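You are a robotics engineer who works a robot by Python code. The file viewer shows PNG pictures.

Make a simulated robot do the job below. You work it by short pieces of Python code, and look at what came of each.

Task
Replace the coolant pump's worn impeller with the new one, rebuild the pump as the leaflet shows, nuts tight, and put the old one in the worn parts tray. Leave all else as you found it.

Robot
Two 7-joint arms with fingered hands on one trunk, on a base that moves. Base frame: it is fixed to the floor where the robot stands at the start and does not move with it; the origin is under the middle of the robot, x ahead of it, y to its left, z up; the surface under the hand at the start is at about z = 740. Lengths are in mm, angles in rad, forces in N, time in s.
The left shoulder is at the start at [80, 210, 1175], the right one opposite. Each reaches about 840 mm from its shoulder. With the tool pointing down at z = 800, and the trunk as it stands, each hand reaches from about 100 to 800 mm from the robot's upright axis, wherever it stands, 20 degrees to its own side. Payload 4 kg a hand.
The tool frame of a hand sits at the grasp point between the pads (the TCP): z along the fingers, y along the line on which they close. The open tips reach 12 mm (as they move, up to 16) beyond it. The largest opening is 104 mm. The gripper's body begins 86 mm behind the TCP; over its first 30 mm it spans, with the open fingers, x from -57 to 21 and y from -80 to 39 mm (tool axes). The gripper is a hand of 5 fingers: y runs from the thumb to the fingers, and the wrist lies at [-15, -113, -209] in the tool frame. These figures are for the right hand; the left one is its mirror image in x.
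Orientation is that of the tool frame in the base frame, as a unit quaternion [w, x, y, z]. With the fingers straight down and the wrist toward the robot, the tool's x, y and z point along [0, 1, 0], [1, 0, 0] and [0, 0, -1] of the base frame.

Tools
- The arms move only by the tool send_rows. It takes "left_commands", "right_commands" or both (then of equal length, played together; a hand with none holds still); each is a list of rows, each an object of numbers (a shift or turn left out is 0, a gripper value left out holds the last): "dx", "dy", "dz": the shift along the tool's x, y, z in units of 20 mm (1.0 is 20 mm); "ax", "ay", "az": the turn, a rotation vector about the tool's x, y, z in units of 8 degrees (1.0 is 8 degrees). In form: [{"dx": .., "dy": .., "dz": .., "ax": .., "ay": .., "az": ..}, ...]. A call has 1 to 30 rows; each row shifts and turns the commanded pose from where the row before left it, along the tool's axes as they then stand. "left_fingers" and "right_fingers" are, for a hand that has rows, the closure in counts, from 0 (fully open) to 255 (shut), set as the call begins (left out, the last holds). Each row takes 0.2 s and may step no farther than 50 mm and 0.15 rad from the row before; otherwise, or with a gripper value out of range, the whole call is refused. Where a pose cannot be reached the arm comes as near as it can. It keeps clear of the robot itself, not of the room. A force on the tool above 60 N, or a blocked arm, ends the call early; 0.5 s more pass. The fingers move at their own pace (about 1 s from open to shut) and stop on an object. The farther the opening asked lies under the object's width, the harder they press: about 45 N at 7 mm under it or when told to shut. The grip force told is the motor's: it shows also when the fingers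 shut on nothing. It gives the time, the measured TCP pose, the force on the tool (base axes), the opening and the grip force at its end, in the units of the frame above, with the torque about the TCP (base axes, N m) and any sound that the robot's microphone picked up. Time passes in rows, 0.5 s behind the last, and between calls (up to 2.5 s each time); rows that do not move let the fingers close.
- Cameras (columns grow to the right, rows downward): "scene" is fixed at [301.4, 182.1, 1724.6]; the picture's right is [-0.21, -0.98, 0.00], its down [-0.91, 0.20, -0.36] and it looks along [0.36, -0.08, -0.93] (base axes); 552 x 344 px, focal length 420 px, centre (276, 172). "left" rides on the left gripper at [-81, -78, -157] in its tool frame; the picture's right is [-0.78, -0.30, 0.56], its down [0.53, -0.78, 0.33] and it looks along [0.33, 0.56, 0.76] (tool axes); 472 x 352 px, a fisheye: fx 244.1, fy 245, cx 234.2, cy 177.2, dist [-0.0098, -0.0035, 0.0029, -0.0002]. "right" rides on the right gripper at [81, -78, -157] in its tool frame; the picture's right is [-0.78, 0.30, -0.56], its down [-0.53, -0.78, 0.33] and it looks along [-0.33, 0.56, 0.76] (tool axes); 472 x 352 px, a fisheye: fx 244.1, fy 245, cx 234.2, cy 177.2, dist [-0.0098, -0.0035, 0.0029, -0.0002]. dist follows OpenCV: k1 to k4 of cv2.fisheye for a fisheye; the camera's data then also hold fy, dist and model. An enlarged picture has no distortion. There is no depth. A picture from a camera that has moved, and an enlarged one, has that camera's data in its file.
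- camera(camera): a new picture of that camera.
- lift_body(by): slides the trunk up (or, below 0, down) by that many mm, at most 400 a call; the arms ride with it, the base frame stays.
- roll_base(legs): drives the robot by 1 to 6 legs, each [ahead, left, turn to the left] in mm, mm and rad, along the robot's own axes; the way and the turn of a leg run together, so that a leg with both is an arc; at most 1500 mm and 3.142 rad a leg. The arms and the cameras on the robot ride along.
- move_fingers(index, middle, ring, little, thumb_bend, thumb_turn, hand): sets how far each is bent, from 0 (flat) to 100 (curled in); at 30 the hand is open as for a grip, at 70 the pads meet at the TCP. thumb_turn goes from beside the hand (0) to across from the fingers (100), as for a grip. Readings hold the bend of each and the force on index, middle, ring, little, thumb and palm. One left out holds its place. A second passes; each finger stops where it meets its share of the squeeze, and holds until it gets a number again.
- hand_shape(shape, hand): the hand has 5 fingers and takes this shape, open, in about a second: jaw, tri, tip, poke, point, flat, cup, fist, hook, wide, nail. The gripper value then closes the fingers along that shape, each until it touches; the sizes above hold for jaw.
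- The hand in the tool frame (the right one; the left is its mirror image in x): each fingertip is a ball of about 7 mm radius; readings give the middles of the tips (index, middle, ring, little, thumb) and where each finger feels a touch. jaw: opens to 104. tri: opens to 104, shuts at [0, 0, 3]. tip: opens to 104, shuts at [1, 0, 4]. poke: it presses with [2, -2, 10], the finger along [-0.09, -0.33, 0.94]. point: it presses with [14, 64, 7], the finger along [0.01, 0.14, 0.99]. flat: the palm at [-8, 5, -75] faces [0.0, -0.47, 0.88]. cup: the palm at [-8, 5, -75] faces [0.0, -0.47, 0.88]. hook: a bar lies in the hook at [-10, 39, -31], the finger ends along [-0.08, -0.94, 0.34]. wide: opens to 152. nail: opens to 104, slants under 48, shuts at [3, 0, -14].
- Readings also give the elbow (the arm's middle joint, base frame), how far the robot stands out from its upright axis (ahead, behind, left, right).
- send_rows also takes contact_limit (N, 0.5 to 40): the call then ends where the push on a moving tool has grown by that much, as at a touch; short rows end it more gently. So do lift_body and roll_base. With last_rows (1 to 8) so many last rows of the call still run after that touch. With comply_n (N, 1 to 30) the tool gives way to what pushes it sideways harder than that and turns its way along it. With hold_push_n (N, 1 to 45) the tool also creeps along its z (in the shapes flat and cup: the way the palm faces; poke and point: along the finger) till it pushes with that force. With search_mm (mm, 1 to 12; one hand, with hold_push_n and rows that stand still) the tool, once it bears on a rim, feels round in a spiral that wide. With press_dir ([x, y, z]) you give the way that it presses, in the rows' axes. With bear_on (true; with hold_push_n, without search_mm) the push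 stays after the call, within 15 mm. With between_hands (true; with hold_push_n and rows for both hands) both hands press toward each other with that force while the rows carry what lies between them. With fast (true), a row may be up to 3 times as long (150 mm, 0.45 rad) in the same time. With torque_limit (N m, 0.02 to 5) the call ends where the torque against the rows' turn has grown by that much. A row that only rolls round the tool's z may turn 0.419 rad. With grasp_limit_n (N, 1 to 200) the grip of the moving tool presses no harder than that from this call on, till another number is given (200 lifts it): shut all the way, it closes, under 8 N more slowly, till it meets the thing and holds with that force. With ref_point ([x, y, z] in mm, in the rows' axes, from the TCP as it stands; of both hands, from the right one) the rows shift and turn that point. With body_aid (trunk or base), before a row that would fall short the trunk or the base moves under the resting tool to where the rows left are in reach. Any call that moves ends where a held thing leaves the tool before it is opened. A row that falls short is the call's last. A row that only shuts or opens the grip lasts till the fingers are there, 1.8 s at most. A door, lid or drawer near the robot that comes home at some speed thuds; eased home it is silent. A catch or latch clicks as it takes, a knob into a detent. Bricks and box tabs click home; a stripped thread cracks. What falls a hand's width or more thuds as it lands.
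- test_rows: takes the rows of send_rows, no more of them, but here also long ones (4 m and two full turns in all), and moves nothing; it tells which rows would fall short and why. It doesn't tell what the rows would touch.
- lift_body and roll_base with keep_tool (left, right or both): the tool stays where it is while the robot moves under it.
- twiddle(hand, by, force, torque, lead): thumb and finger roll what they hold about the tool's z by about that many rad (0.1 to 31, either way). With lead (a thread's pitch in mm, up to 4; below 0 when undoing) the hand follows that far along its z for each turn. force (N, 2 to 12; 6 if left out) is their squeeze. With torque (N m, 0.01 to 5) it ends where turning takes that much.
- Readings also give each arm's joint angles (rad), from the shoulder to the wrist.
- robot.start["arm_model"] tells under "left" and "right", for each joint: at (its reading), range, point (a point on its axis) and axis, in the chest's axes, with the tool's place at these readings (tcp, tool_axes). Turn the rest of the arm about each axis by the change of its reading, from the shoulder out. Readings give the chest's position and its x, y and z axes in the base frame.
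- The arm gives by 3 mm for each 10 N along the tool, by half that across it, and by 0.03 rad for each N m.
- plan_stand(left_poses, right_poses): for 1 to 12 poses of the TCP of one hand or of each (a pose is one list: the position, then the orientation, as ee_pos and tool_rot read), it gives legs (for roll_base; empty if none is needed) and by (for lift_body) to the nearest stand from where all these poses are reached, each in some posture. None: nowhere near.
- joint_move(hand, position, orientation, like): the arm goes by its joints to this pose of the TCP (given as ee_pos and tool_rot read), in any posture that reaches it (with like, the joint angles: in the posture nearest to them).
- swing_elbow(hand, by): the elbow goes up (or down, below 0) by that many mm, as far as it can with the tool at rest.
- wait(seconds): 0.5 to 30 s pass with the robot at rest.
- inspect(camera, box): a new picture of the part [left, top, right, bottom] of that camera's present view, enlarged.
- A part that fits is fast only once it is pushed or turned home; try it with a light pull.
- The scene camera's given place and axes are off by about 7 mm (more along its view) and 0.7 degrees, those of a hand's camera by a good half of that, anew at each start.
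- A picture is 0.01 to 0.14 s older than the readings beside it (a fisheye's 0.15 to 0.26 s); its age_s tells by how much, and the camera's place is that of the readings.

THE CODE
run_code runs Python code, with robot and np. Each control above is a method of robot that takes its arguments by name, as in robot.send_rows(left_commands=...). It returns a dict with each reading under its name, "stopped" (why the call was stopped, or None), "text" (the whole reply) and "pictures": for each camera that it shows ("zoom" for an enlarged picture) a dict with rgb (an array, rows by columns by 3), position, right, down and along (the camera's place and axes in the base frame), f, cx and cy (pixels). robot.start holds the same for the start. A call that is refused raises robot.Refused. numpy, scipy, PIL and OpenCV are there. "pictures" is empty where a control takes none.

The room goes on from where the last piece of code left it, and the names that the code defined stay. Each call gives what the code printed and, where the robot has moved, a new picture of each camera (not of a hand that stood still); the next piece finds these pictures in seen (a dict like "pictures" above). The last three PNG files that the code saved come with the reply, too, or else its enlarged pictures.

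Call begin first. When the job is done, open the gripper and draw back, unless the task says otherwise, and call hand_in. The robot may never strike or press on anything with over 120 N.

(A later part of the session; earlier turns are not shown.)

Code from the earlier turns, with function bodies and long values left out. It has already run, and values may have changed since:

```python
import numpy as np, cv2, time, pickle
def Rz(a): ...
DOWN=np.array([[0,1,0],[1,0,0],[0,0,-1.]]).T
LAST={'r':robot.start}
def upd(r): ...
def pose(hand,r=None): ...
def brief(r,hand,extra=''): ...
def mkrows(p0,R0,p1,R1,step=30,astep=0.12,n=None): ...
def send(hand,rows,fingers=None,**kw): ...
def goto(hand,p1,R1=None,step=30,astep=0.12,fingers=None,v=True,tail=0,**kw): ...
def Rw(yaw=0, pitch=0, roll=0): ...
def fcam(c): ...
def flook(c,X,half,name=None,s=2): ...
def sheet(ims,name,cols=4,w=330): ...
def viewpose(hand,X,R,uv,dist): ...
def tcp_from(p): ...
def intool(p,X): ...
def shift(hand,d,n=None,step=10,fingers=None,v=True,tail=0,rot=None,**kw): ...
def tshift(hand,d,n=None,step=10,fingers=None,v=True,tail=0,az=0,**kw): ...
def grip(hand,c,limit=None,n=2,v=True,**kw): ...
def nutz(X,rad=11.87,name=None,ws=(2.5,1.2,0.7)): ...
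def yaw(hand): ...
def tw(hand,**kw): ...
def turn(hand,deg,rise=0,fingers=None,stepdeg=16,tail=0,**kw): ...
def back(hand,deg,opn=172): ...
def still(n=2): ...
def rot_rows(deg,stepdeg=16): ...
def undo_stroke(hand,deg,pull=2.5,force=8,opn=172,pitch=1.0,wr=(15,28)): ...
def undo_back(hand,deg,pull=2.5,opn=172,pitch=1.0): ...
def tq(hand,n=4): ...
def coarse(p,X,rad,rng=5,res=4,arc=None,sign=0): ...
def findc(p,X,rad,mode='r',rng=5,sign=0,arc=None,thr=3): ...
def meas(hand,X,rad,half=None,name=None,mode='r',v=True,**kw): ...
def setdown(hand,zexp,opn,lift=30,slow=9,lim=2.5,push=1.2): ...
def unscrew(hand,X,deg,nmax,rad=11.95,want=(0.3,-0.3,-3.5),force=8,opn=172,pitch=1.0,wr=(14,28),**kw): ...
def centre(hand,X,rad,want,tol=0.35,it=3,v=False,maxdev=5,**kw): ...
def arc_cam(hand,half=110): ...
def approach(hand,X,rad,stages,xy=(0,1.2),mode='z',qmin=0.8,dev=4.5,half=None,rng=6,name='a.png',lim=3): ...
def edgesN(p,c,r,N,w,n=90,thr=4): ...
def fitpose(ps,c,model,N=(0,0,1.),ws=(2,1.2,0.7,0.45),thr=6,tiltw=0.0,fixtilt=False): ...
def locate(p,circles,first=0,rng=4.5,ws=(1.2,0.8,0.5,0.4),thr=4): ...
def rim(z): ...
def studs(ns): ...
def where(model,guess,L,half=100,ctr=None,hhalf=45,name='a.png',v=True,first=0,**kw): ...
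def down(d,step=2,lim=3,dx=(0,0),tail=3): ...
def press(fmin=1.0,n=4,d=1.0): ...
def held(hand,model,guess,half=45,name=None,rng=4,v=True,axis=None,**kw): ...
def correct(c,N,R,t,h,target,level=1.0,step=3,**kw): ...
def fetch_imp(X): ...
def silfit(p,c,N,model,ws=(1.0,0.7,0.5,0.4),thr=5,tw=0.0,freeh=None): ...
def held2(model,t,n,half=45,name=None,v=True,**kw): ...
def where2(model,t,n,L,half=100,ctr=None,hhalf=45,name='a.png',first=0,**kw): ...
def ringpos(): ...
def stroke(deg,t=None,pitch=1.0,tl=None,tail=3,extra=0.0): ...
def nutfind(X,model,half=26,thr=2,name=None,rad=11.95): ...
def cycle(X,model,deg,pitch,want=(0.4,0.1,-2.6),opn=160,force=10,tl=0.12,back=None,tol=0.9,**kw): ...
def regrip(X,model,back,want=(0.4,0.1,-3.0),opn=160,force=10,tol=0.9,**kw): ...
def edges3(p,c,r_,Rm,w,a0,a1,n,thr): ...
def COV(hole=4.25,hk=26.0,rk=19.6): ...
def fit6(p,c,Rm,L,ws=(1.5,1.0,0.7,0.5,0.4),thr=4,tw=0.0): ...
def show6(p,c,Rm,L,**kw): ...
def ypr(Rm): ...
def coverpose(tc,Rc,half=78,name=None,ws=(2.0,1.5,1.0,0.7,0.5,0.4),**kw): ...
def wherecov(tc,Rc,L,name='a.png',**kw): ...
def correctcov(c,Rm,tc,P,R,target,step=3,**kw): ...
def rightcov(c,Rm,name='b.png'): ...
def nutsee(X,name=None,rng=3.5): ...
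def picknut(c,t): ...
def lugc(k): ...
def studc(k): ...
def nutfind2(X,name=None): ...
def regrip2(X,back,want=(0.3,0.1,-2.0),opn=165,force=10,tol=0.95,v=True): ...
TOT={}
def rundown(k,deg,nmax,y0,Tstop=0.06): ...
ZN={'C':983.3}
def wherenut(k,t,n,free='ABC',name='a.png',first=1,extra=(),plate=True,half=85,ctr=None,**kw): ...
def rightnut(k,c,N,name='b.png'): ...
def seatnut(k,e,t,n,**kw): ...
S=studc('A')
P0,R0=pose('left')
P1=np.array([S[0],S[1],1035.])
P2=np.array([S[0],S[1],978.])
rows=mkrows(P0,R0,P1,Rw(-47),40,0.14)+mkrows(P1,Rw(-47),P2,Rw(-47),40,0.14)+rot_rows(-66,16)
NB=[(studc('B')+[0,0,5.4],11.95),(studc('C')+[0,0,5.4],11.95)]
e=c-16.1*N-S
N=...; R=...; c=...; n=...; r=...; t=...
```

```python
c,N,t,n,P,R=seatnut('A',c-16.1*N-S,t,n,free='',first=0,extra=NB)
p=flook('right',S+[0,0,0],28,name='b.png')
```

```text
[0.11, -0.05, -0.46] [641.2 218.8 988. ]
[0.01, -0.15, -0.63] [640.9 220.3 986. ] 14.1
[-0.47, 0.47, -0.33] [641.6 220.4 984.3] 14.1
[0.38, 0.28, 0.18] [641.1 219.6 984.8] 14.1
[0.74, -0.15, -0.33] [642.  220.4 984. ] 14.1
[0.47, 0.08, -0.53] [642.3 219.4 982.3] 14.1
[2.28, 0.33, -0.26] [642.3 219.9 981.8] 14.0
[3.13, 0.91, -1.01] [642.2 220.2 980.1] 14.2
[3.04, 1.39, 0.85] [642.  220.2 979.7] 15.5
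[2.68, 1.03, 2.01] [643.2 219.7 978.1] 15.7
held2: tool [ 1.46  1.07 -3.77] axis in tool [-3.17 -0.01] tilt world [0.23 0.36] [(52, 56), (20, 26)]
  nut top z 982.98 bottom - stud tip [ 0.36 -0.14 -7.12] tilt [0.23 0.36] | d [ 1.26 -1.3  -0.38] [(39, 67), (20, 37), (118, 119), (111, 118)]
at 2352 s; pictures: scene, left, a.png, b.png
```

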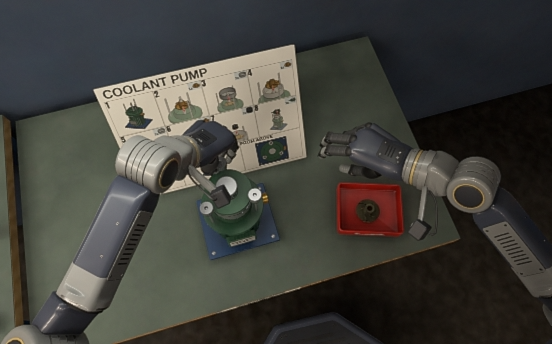

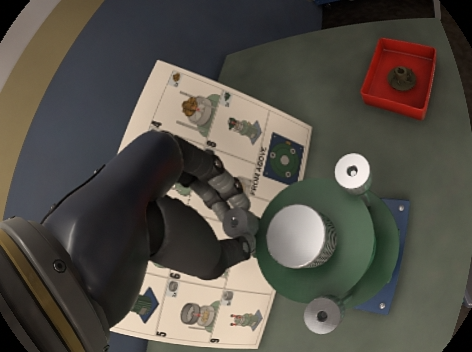

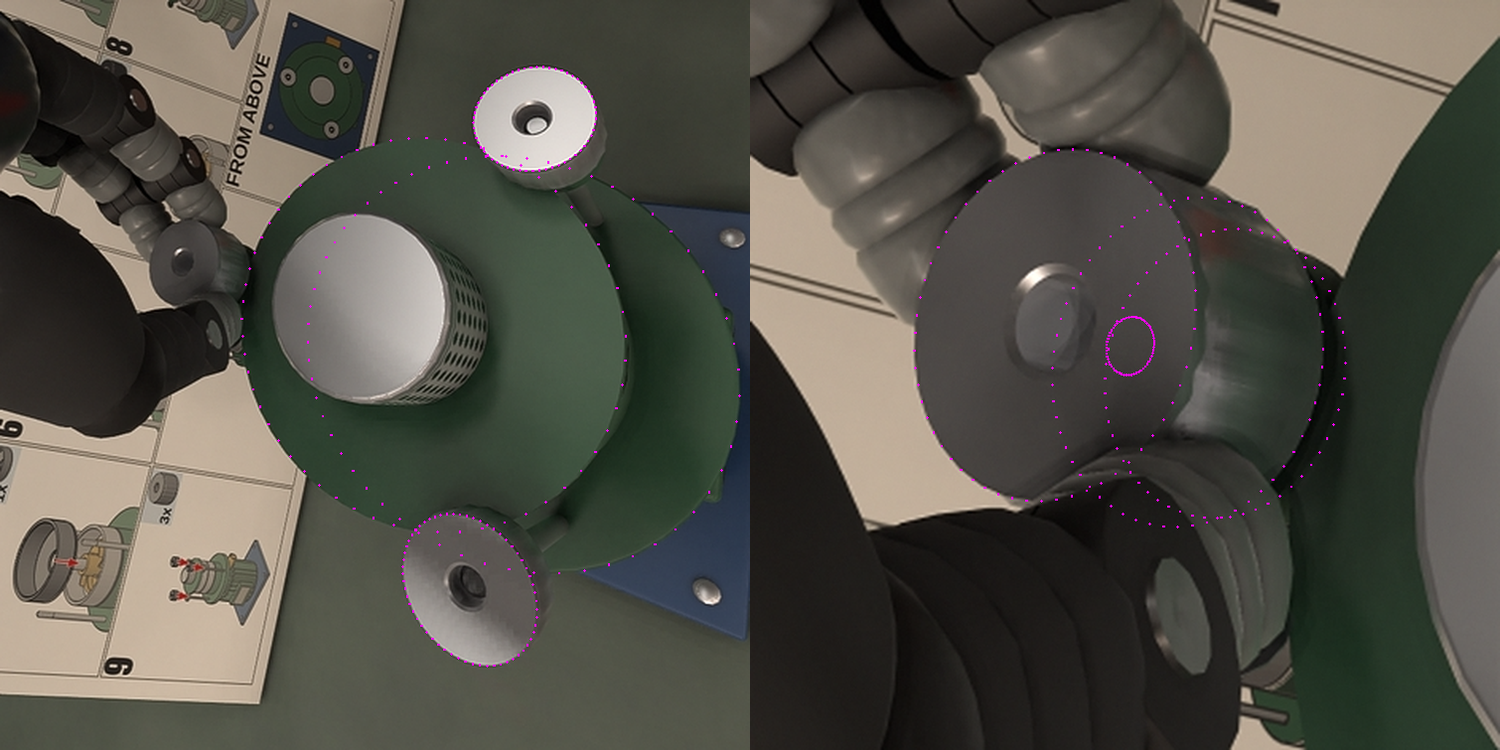

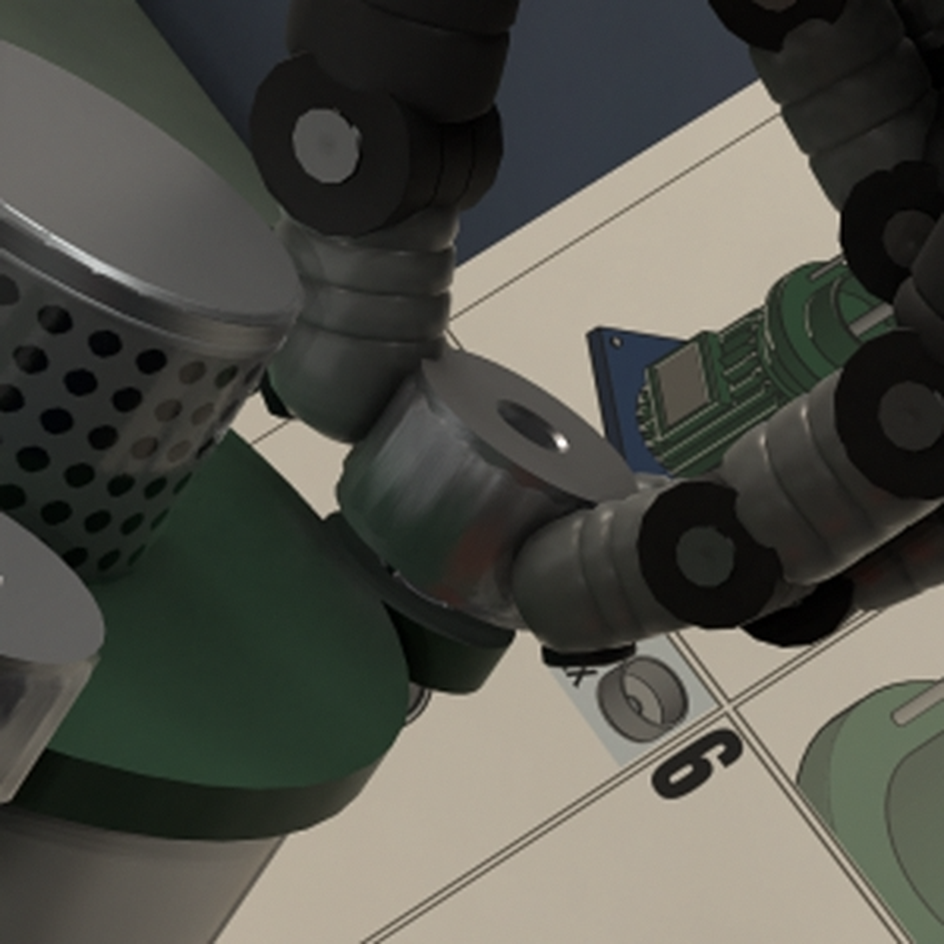

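```python
P0,R0=pose('left'); W=Rz(np.radians(-60)); cw=P0+R0@t
r=send('left',mkrows(P0,R0,cw+W@(P0-cw)+[0.5,0.2,-0.2],W@R0,10,0.13)+still(3),torque_limit=0.12); brief(r,'left'); print(r.get('left_mean force'),r['left_elbow'])
TOT['A']=60; ZN['A']=983.3
im1=flook('right',S+[0,0,0],20)['rgb']
grip('left',165,v=False,n=1)
r=goto('left',pose('left')[0],Rw(-100),astep=0.05,tail=1)
done=rundown('A',64,5,-47)
im2=flook('right',S+[0,0,0],20)['rgb']; print(upd(robot.wait(seconds=0.5))['left_elbow'])
sheet([im1,im2,LAST['im']],'a.png',3,500)
```

```text
t=2354.4 left p=[643.5 221.1 978.9] rot=[   1.88   -2.64 -107.24] F=[-0.5 -1.2  0.9] T=[-0.07  0.01  0.02] w=15.9 g=10.2 ff=[6.8, 7.4, 0.1, 0.0, 8.6, 0.0] stop=None 
[-0.38, -1.46, 1.39] [405.2, 448.9, 1145.6]
 t=2356.9 left p=[642.4 221.2 977.3] rot=[ -0.18   0.18 -99.87] F=[ 0.2  0.  -0.5] T=[-0.02 -0.01  0.  ] w=36.9 g=0.0 ff=[0.1, 0.1, 0.0, 0.0, 0.1, 0.0] stop=None 
  z 983.3 t [ 0.35 -0.26 -2.09] True w 15.9 F [0.09, 0.27, 0.06] | stroke 64: yaw -111.2 F [0.23, -1.63, 0.06] T [-0.01, -0.02, 0.06] w 15.5 None 
      mean torque 0.012 turns 0.34
  z 982.6 t [-0.12  0.14 -2.04] True w 16.4 F [-0.02, 0.03, 0.03] | stroke 64: yaw -110.6 F [-0.99, -0.95, 0.02] T [-0.02, 0.01, 0.02] w 16.0 None 
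  z 982.5 t [-0.06  0.48 -1.19] True w 14.1 F [0.41, -0.84, -0.12] | stroke 64: yaw -111.2 F [-1.71, -0.53, -0.1] T [-0.02, 0.01, -0.01] w 14.8 None 
  z 982.3 t [ 0.56 -0.63 -1.63] True w 16.0 F [0.17, 0.08, 0.13] | stroke 64: yaw -110.9 F [-0.68, 0.22, -0.07] T [0.01, 0.01, 0.03] w 14.5 None 
  z 982.7 t [ 0.06 -0.51 -1.67] True w 13.9 F [-0.31, -0.11, -0.05] | stroke 64: yaw -111.2 F [-2.13, 1.21, -0.08] T [0.0, -0.02, 0.03] w 13.7 None 
turns 1.06
[422.3, 439.0, 1159.3]
at 2402 s; pictures: scene, left, a.png
```

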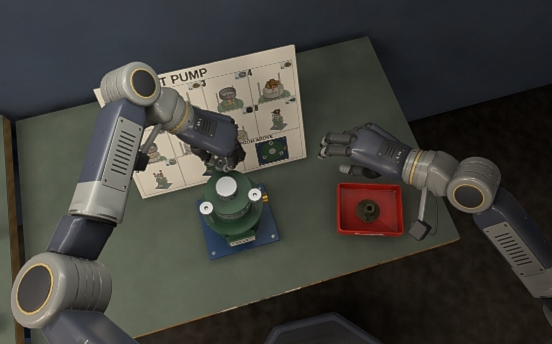

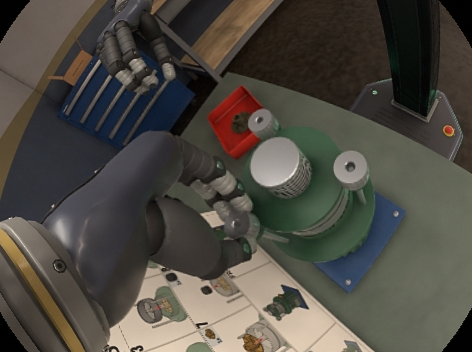

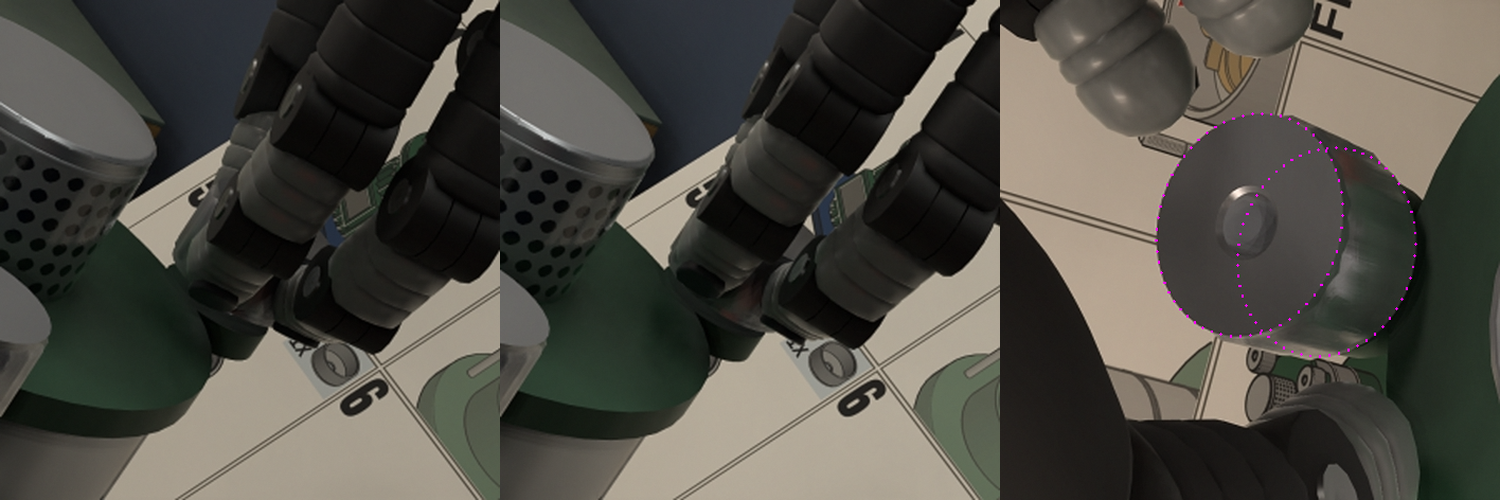

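```python
done=rundown('A',64,10,-47); print(done,upd(robot.wait(seconds=0.5))['left_elbow'])
grip('left',165,v=False,n=1); r=send('left',rot_rows(-47-yaw('left'),20)+still(2))
c,t,ok=nutfind2(S+[0,0,ZN['A']-974-TOT['A']/360])
c,N,t,n,P,R=wherenut('A',t,[0,0,1],free='',first=0,extra=NB,tw=5)
p=flook('right',S+[0,0,0],28,name='b.png')
```

```text
z 982.6 t [ 0.47  0.06 -1.51] True w 16.6 F [0.45, -0.19, 0.1] | stroke 64: yaw -111.0 F [-1.04, 0.87, 0.06] T [0.01, -0.01, 0.02] w 16.5 None 
  z 982.9 t [ 0.48  0.67 -1.76] True w 16.3 F [0.21, -0.21, 0.04] | stroke 64: yaw -110.7 F [-0.59, -0.58, -0.27] T [-0.04, 0.0, 0.05] w 15.6 None 
      mean torque 0.034 turns 1.41
  z 981.8 t [ 0.44 -0.67 -2.35] True w 16.0 F [0.17, -0.01, -0.01] | stroke 64: yaw -111.2 F [-1.36, -1.74, -0.24] T [0.02, 0.0, 0.03] w 13.5 None 
  z 981.3 t [ 0.43 -0.69 -1.91] True w 15.3 F [0.27, -0.1, -0.17] | stroke 64: yaw -111.1 F [1.99, -1.64, 0.04] T [-0.03, 0.01, 0.03] w 14.1 None 
  z 980.7 t [ 0.67 -0.63 -2.28] True w 14.1 F [0.37, -0.85, 0.11] | stroke 64: yaw -111.2 F [-3.4, 1.01, 0.03] T [-0.02, 0.01, 0.0] w 13.1 None 
  z 981.5 t [ 0.65  0.64 -2.34] True w 16.7 F [0.08, 0.08, -0.08] | stroke 64: yaw -111.0 F [0.84, -1.4, 0.1] T [-0.02, 0.0, 0.02] w 14.8 None 
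  z 980.5 t [-0.56 -0.07 -1.35] True w 11.9 F [0.82, -0.65, 0.37] | stroke 64: yaw -110.9 F [0.54, -3.03, 1.23] T [-0.01, 0.03, 0.04] w 11.9 None 
  z 980.7 t [-0.05  0.37 -1.97] True w 15.2 F [0.3, -0.41, -0.01] | stroke 64: yaw -111.2 F [-1.38, -2.71, -0.19] T [-0.02, 0.0, 0.02] w 15.3 None 
  z 980.4 t [-0.29 -0.19 -2.55] True w 15.0 F [0.33, -0.41, 0.2] | stroke 64: yaw -110.7 F [-2.25, -0.5, 0.25] T [-0.02, 0.04, 0.0] w 14.6 None 
  z 980.2 t [ 0.66 -0.02 -2.66] True w 16.4 F [0.42, -0.33, -0.02] | stroke 64: yaw -111.0 F [-1.27, -0.38, -0.22] T [-0.01, 0.04, 0.03] w 16.4 None 
turns 2.83
False [423.7, 447.5, 1184.7]
held2: tool [ 1.29 -0.18 -0.04] axis in tool [ 0.   -0.01] tilt world [0.18 0.36] [(56, 58), (21, 23)]
  nut top z 980.01 bottom - stud tip [  0.5   -0.27 -10.09] tilt [0.18 0.36] | d [ 1.51 -0.26 -0.23] [(47, 74), (38, 49), (120, 120), (103, 118)]
at 2483 s; pictures: scene, left, a.png, b.png
```

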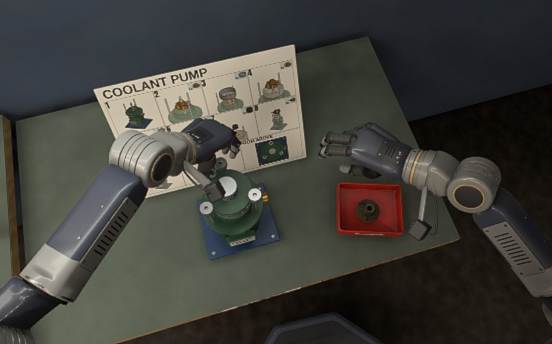

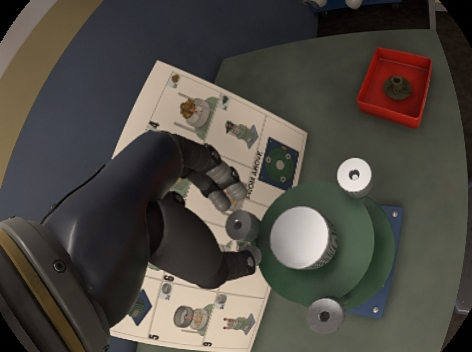

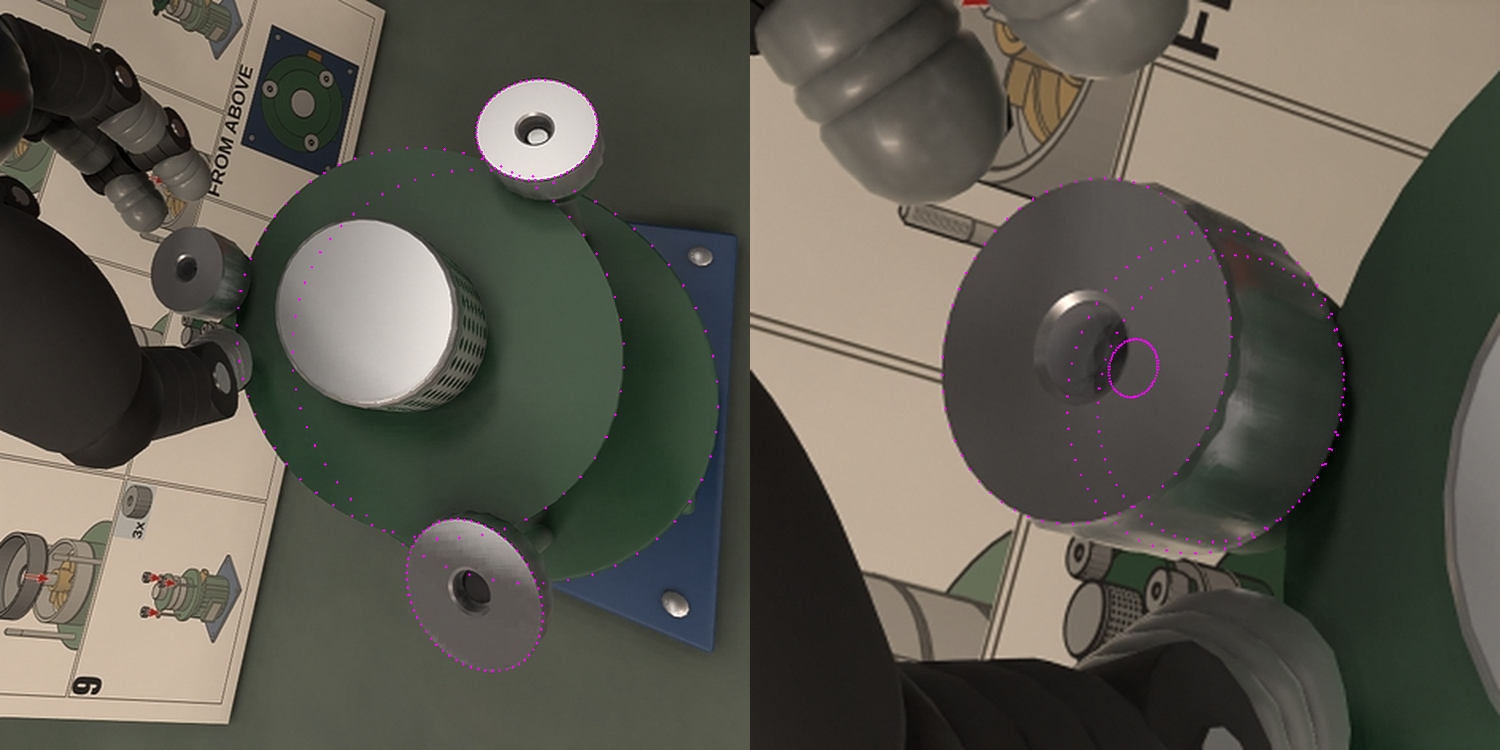

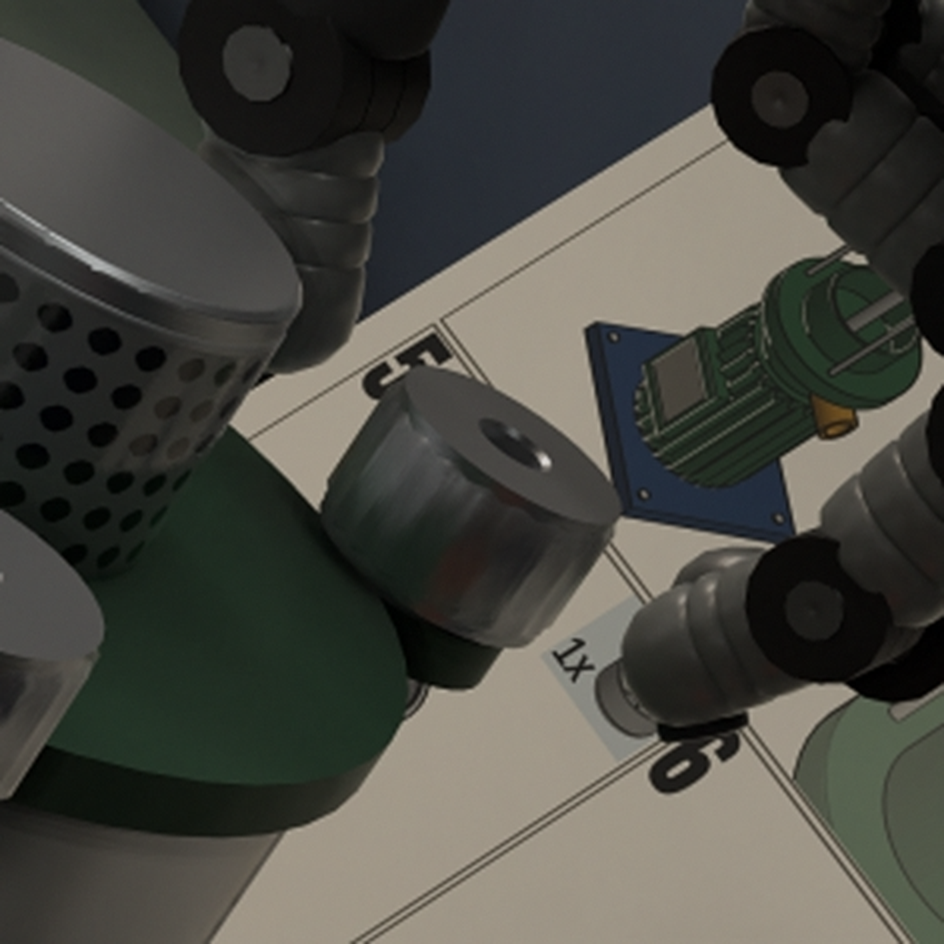

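```python
done=rundown('A',64,14,-47); print(done,upd(robot.wait(seconds=0.5))['left_elbow'])
```

```text
z 980.5 t [ 0.63  0.46 -1.68] True w 15.3 F [0.52, -0.19, 0.1] | stroke 64: yaw -110.9 F [-0.64, 0.67, 0.22] T [0.01, 0.03, 0.0] w 16.2 None 
  z 979.8 t [ 0.38  0.76 -2.4 ] True w 13.9 F [0.79, -0.36, -0.16] | stroke 64: yaw -110.6 F [-1.32, -0.76, 0.16] T [-0.08, 0.04, 0.01] w 13.7 None 
  z 979.8 t [ 0.42 -0.05 -1.88] True w 16.2 F [0.26, -0.47, 0.09] | stroke 64: yaw -111.1 F [-0.58, -0.35, 0.41] T [0.02, -0.01, 0.05] w 16.1 None 
      mean torque 0.012 turns 3.37
  z 979.1 t [ 0.43 -0.1  -1.47] True w 15.4 F [0.14, -0.48, 0.17] | stroke 64: yaw -110.8 F [-0.68, -0.47, 0.02] T [0.03, 0.04, 0.05] w 15.7 None 
      mean torque 0.028 turns 3.54
  z 980.1 t [ 1.13  0.22 -1.4 ] True w 15.7 F [0.2, -0.26, 0.24] | stroke 64: yaw -111.3 F [-1.02, -0.72, 0.65] T [-0.04, 0.0, 0.01] w 13.8 None 
  z 979.6 t [-0.6   0.   -2.89] True w 15.3 F [0.22, 0.13, 0.01] | stroke 64: yaw -111.1 F [0.07, -2.14, -0.15] T [-0.04, 0.04, 0.04] w 14.3 None 
  z 979.2 t [ 0.36  0.85 -1.44] True w 16.4 F [0.18, -0.54, 0.12] | stroke 64: yaw -111.1 F [-1.29, -1.44, 0.17] T [0.0, 0.02, 0.0] w 13.2 None 
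  z 979.1 t [ 0.44 -0.39 -2.73] True w 15.6 F [0.23, -0.04, 0.04] | stroke 64: yaw -110.9 F [-0.68, -0.91, 0.09] T [-0.01, 0.01, 0.05] w 15.5 None 
      mean torque 0.04 turns 4.26
  z 979.1 t [ 0.16 -0.59 -2.78] True w 14.1 F [0.39, 0.12, 0.16] | stroke 64: yaw -111.1 F [3.9, -1.0, 0.1] T [0.01, -0.03, 0.13] w 13.7 stopped in row 9 (left hand): the torque grew by the amount asked; the commanded pose is now the measured one 
      mean torque 0.118 turns 4.43
True [426.6, 452.0, 1199.7]
at 2562 s; pictures: scene, left, 3328_zoom.png, 3331_zoom.png, 3334_zoom.png
```

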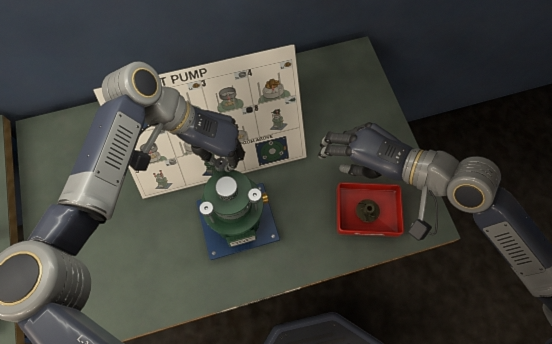

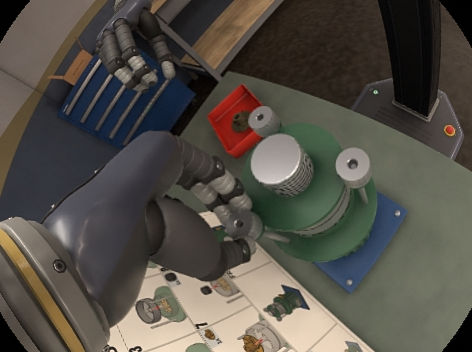

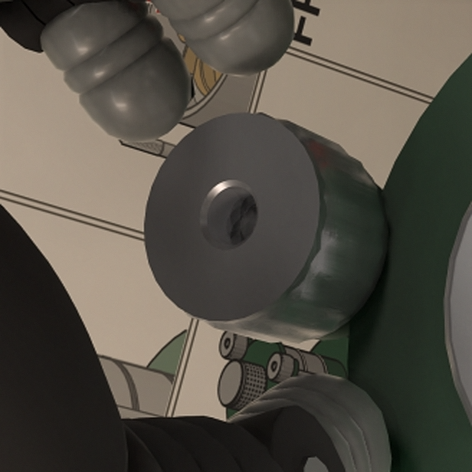

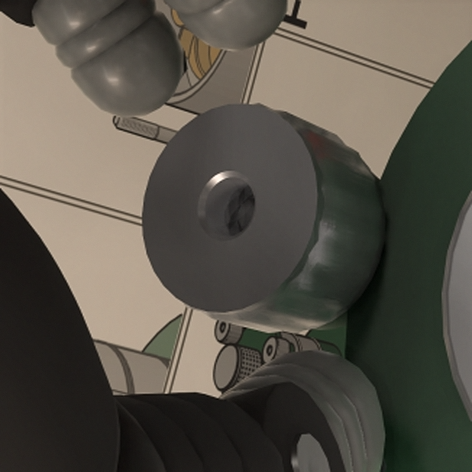

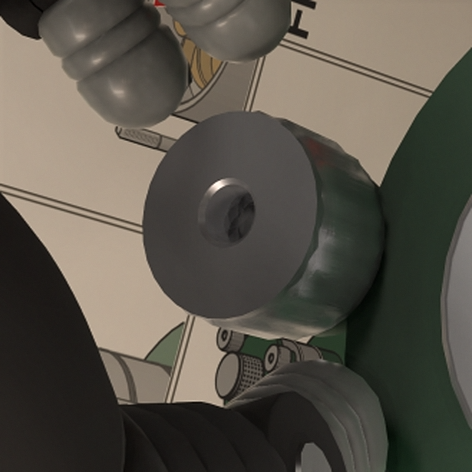

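```python
def tighten(k,y0,span,Tgoal=0.175):
    X=studc(k)+[0,0,5.4]
    for rep in range(2):
        regrip2(X,y0-yaw('left'),want=(0.3,0.1,-2.3)); z=tq('left',4); print('zero',z); done=0
        while done+12<=span:
            r=stroke(12,None,0,tl=0.14,tail=2); done+=12; T=tq('left',5); print('    T',T,r['left_finger forces'],[l for l in r['text'].split('\n') if 'sound' in l.lower() or 'heard' in l.lower()])
            if T>Tgoal: return T
    return T
TA=tighten('A',-47,64); print(TA)
```

```text
z 979.2 t [ 0.37  0.83 -1.57] True w 17.8 F [0.12, -0.11, 0.18] | zero 0.018
stroke 12: yaw -58.7 F [2.92, 0.33, 1.04] T [0.01, 0.01, 0.05] w 16.0 None 
    T 0.088 [6.2, 3.3, 0.0, 0.0, 7.9, 0.1] []
stroke 12: yaw -70.9 F [2.64, -0.78, -0.03] T [-0.01, -0.04, 0.12] w 16.7 None 
    T 0.134 [6.4, 7.6, 0.0, 0.0, 7.9, 0.0] []
stroke 12: yaw -82.9 F [2.38, -1.71, 0.3] T [-0.02, -0.04, 0.17] w 16.7 None 
    T 0.148 [6.7, 8.6, 0.0, 0.1, 8.2, 0.0] []
stroke 12: yaw -94.7 F [3.08, 0.17, -0.07] T [-0.01, -0.04, 0.19] w 16.7 None 
    T 0.174 [5.6, 9.2, 0.0, 0.1, 9.2, 0.1] []
stroke 12: yaw -106.3 F [0.43, -0.96, 0.67] T [-0.02, 0.03, 0.07] w 17.1 None 
    T 0.072 [5.3, 4.7, 0.0, 0.0, 9.4, 0.0] []
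  z 979.2 t [ 0.82  0.51 -2.97] True w 16.8 F [0.63, -0.65, 0.23] | zero -0.01
stroke 12: yaw -59.3 F [2.56, 0.02, 0.3] T [-0.03, -0.07, 0.09] w 16.5 None 
    T 0.104 [4.5, 7.7, 0.0, 0.0, 7.7, 0.0] []
stroke 12: yaw -71.0 F [6.66, 0.29, -0.02] T [-0.03, -0.05, 0.11] w 13.3 None 
    T 0.018 [6.9, 7.9, 0.0, 0.1, 6.8, 0.1] []
stroke 12: yaw -83.2 F [9.86, -0.25, 1.38] T [-0.02, 0.01, 0.02] w 11.9 None 
    T 0.08 [9.2, 5.7, 0.0, 0.0, 9.7, 0.0] []
stroke 12: yaw -94.9 F [9.95, -1.54, -0.18] T [-0.02, -0.02, 0.17] w 12.5 None 
    T 0.178 [9.3, 5.0, 0.0, 0.0, 10.0, 0.0] []
0.178
at 2608 s; pictures: scene, left, 3347_zoom.png, 3350_zoom.png, 3389_zoom.png
```

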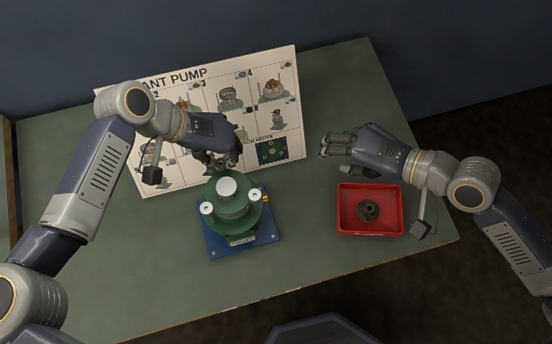

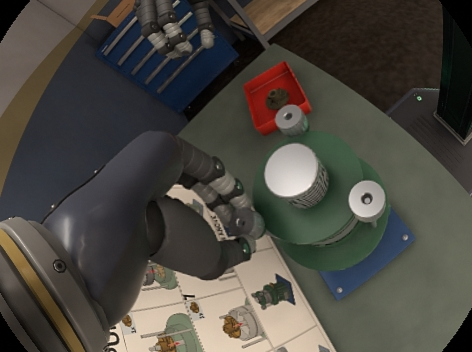

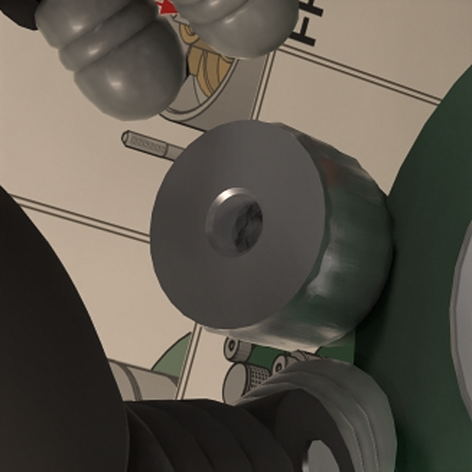

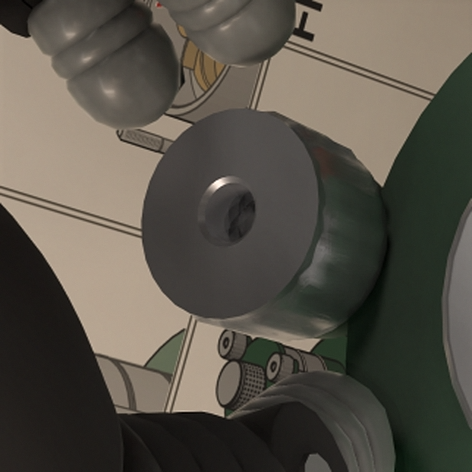

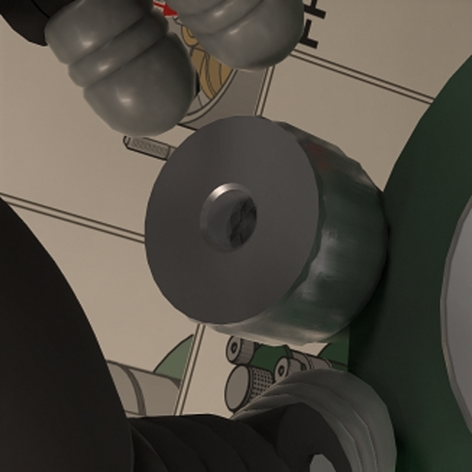

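```python
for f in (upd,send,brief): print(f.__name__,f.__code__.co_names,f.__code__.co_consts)
X=studc('A')+[0,0,5.4]
regrip2(X,-50-yaw('left'),want=(0.3,0.1,-2.3)); print()
ims=[flook('right',X-[0,0,6],18)['rgb']]
for i in range(3):
    r=stroke(9,None,0,tl=0.14,tail=2); T=tq('left',5); print('    T',T,r['left_finger forces'],set(r.keys())-set(k for k in r.keys() if k.startswith(('left','right'))))
    ims.append(flook('right',X-[0,0,6],18)['rgb'])
    if T>0.14: break
grip('left',165,v=False,n=1); r=send('left',rot_rows(-50-yaw('left'),20)+still(2))
ims.append(flook('right',X-[0,0,6],18)['rgb'])
sheet(ims,'a.png',3,490)
```

```text
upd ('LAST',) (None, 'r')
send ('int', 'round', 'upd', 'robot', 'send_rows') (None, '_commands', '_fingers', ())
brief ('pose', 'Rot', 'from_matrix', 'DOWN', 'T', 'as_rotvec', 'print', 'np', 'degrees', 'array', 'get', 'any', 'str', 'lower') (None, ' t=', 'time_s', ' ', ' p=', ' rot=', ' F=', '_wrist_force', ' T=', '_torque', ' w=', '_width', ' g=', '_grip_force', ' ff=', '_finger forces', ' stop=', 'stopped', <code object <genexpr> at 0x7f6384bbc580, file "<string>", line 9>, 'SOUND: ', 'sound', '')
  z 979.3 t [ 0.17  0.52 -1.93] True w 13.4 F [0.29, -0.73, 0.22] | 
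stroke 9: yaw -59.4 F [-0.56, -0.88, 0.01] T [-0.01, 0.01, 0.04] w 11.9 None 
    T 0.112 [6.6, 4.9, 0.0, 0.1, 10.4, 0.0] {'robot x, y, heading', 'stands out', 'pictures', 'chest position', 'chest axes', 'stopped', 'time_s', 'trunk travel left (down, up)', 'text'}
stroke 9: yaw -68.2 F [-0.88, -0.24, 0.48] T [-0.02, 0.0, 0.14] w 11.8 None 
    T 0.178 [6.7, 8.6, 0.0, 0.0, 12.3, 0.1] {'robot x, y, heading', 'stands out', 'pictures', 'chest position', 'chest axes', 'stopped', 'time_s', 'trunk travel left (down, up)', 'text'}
at 2626 s; pictures: scene, left, a.png
```

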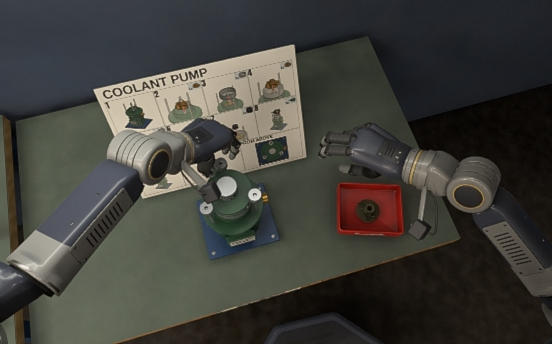

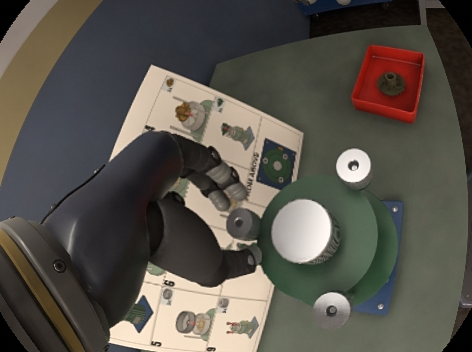

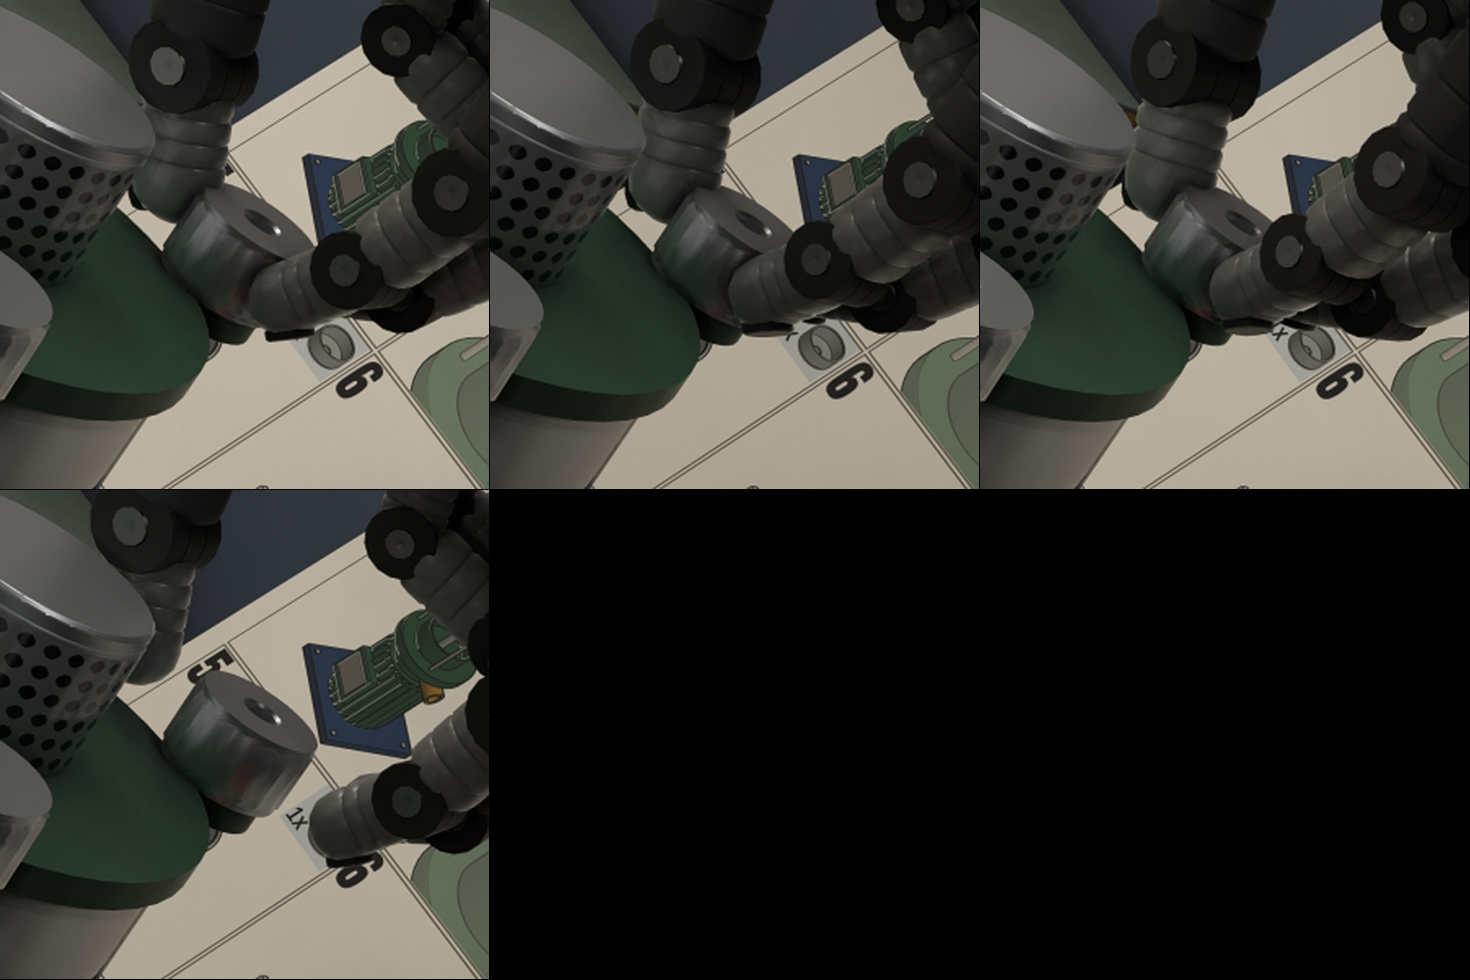

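```python
def visit(k,y0):
    X=studc(k)+[0,0,5.4]
    r=shift('left',[0,0,1022-pose('left')[0][2]],step=6,contact_limit=4,tail=1,v=False); assert not r['stopped']
    r=goto('left',[X[0],X[1],1020],Rw(y0),step=12,astep=0.12,tail=1); print(r['left_elbow'])
    r=goto('left',[X[0],X[1],1000],Rw(y0),step=8,tail=2,contact_limit=3,v=False); assert not r['stopped']
    c,t,ok=nutfind2(X); print(c,t,ok)
    r=tshift('left',t-[0.3,0.1,-1.0],step=4,contact_limit=3,tail=2); assert not r['stopped']
def tighten(k,y0,span,Tgoal=0.16,st=10):
    X=studc(k)+[0,0,5.4]
    for rep in range(2):
        b=y0-yaw('left'); regrip2(X,b if abs(b)>2 else 0,want=(0.3,0.1,-2.3)); print(); done=0; Tm=0
        while done+st<=span:
            r=stroke(st,None,0,tl=0.14,tail=2); done+=st; T=tq('left',5); print('    T',T,r['left_finger forces'])
            if T>Tgoal: return T
            if T<Tm-0.05: break
            Tm=max(T,Tm)
    return T
visit('B',4); TB=tighten('B',4,66); print(TB)
grip('left',165,v=False,n=2)
```

```text
t=2631.0 left p=[ 566.3  167.4 1021.5] rot=[-0.16  0.    4.13] F=[-0.3 -0.8 -0.6] T=[ 0.   -0.02 -0.01] w=34.8 g=0.0 ff=[0.0, 0.0, 0.0, 0.1, 0.0, 0.1] stop=None 
[413.5, 474.2, 1265.4]
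[565.44 166.98 978.5 ] [ 0.07  2.49 19.97] True
 t=2634.3 left p=[566.9 166.9 978. ] rot=[0.   0.49 3.97] F=[-0.4 -0.1  0.3] T=[-0.02  0.03  0.01] w=34.8 g=0.1 ff=[0.1, 0.1, 0.0, 0.0, 0.0, 0.1] stop=None 
  z 979.0 t [ 0.55  0.02 -1.66] True w 14.5 F [-0.42, -0.08, 0.08] | 
stroke 10: yaw -5.8 F [-2.67, 1.7, 1.55] T [0.02, 0.03, 0.07] w 13.4 None 
    T 0.086 [5.1, 4.3, 0.0, 0.1, 11.1, 0.0]
stroke 10: yaw -15.8 F [-2.49, 2.09, -0.18] T [0.02, 0.02, 0.09] w 15.0 None 
    T 0.096 [5.2, 3.7, 0.0, 0.0, 10.2, 0.0]
stroke 10: yaw -26.0 F [-2.15, 2.23, 0.44] T [0.02, 0.02, 0.09] w 15.3 None 
    T 0.088 [4.8, 5.3, 0.0, 0.0, 10.6, 0.0]
stroke 10: yaw -35.7 F [-3.24, 1.27, 0.75] T [0.01, -0.03, 0.09] w 14.1 None 
    T 0.108 [4.2, 6.1, 0.0, 0.1, 10.0, 0.1]
stroke 10: yaw -45.5 F [-3.08, 1.8, -0.11] T [0.01, 0.0, 0.16] w 13.1 None 
    T 0.138 [5.1, 7.9, 0.0, 0.0, 11.1, 0.1]
stroke 10: yaw -55.7 F [-1.84, 1.69, 0.33] T [0.01, -0.01, 0.15] w 13.0 None 
    T 0.148 [5.4, 8.7, 0.0, 0.1, 10.7, 0.0]
  z 979.1 t [ 1.22 -0.38 -1.51] True w 16.4 F [0.22, 0.12, 0.26] | 
stroke 10: yaw -6.2 F [0.18, 1.69, 0.08] T [0.06, -0.01, 0.1] w 15.4 None 
    T 0.1 [4.4, 9.3, 0.0, 0.0, 8.9, 0.0]
stroke 10: yaw -16.1 F [0.56, 3.56, 1.38] T [0.07, -0.04, 0.17] w 12.3 None 
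    T 0.176 [4.0, 11.5, 0.0, 0.0, 10.7, 0.1]
0.176
at 2673 s; pictures: scene, left, 3465_zoom.png, 3468_zoom.png, 3509_zoom.png
```

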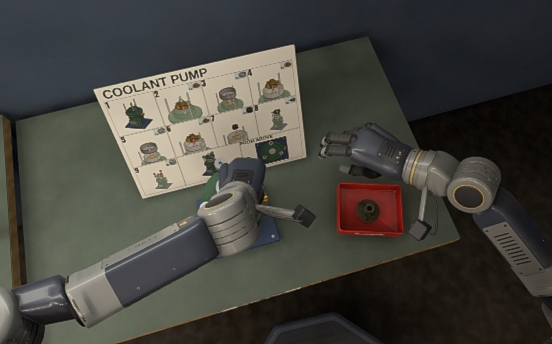

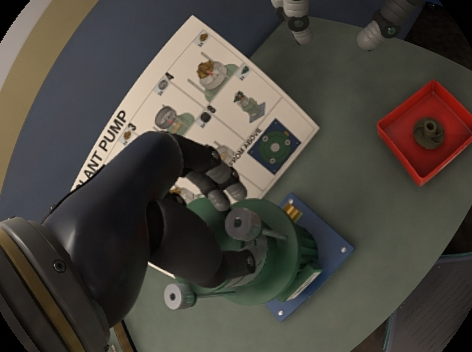

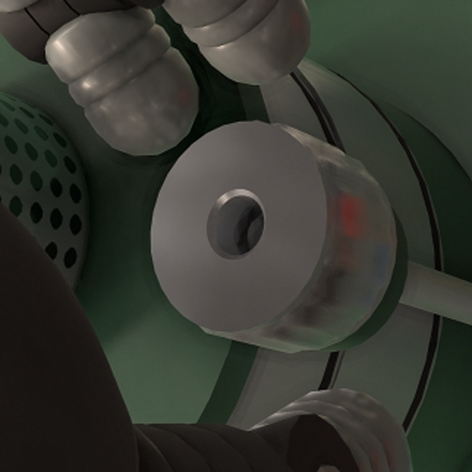

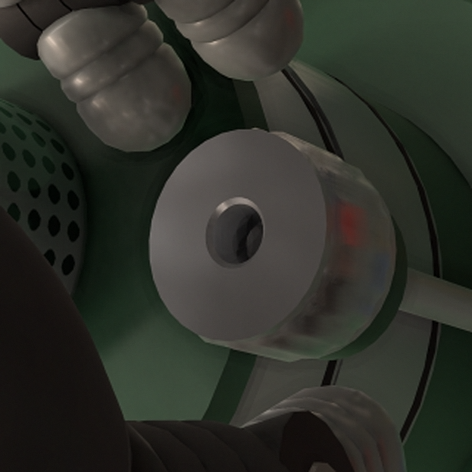

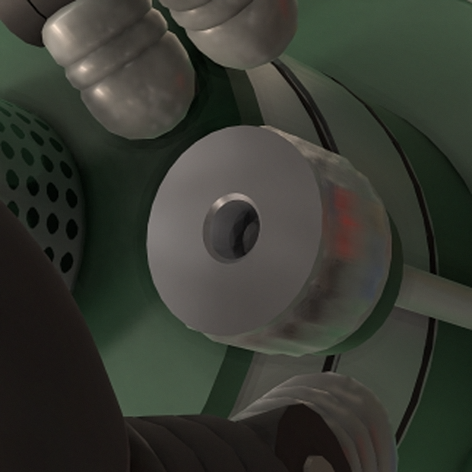

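```python
visit('C',62); TC=tighten('C',62,62,Tgoal=0.165); print(TC)
grip('left',165,v=False,n=2)
```

```text
t=2677.5 left p=[ 558.7  261.3 1021.8] rot=[-0.26 -0.09 62.23] F=[-0.3 -0.5  0.3] T=[ 0.02 -0.02  0.01] w=36.4 g=0.1 ff=[0.0, 0.0, 0.1, 0.0, 0.0, 0.0] stop=None 
[419.8, 452.9, 1302.2]
[558.21 261.58 978.56] [-0.38 -0.54 19.99] True
 t=2680.7 left p=[560.2 260.4 978.2] rot=[ 0.26 -0.43 61.65] F=[ 0.3 -0.2  0.6] T=[-0.02 -0.02 -0.03] w=36.4 g=0.1 ff=[0.0, 0.0, 0.0, 0.0, 0.1, 0.0] stop=None 
  z 979.1 t [-0.02  1.01 -1.72] True w 16.9 F [0.28, 0.23, 0.37] | 
stroke 10: yaw 51.9 F [-0.13, 0.71, 0.04] T [0.02, -0.05, 0.05] w 14.2 None 
    T 0.102 [5.3, 6.7, 0.1, 0.0, 8.5, 0.0]
stroke 10: yaw 42.0 F [-0.78, -0.46, -0.37] T [0.03, -0.03, 0.14] w 14.1 None 
    T 0.156 [5.2, 8.3, 0.1, 0.1, 10.1, 0.1]
stroke 10: yaw 32.0 F [-0.69, 1.45, 0.6] T [0.02, -0.01, 0.07] w 12.4 None 
    T -0.082 [6.6, 4.1, 0.1, 0.1, 6.8, 0.1]
  z 979.0 t [-0.34  0.86 -1.5 ] True w 17.4 F [0.0, 0.18, -0.04] | 
stroke 10: yaw 51.9 F [-1.36, 2.23, 0.22] T [-0.05, 0.01, 0.09] w 16.2 None 
    T 0.08 [5.2, 4.5, 0.0, 0.1, 7.5, 0.0]
stroke 10: yaw 42.1 F [-1.33, 0.85, 0.03] T [0.0, 0.05, 0.1] w 16.2 None 
    T 0.13 [4.9, 7.7, 0.1, 0.1, 8.4, 0.0]
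stroke 10: yaw 32.0 F [-3.36, 2.3, 0.33] T [0.02, 0.02, 0.15] w 16.1 None 
    T 0.18 [5.1, 9.2, 0.1, 0.0, 9.5, 0.1]
0.18
at 2712 s; pictures: scene, left, 3533_zoom.png, 3536_zoom.png, 3559_zoom.png
```

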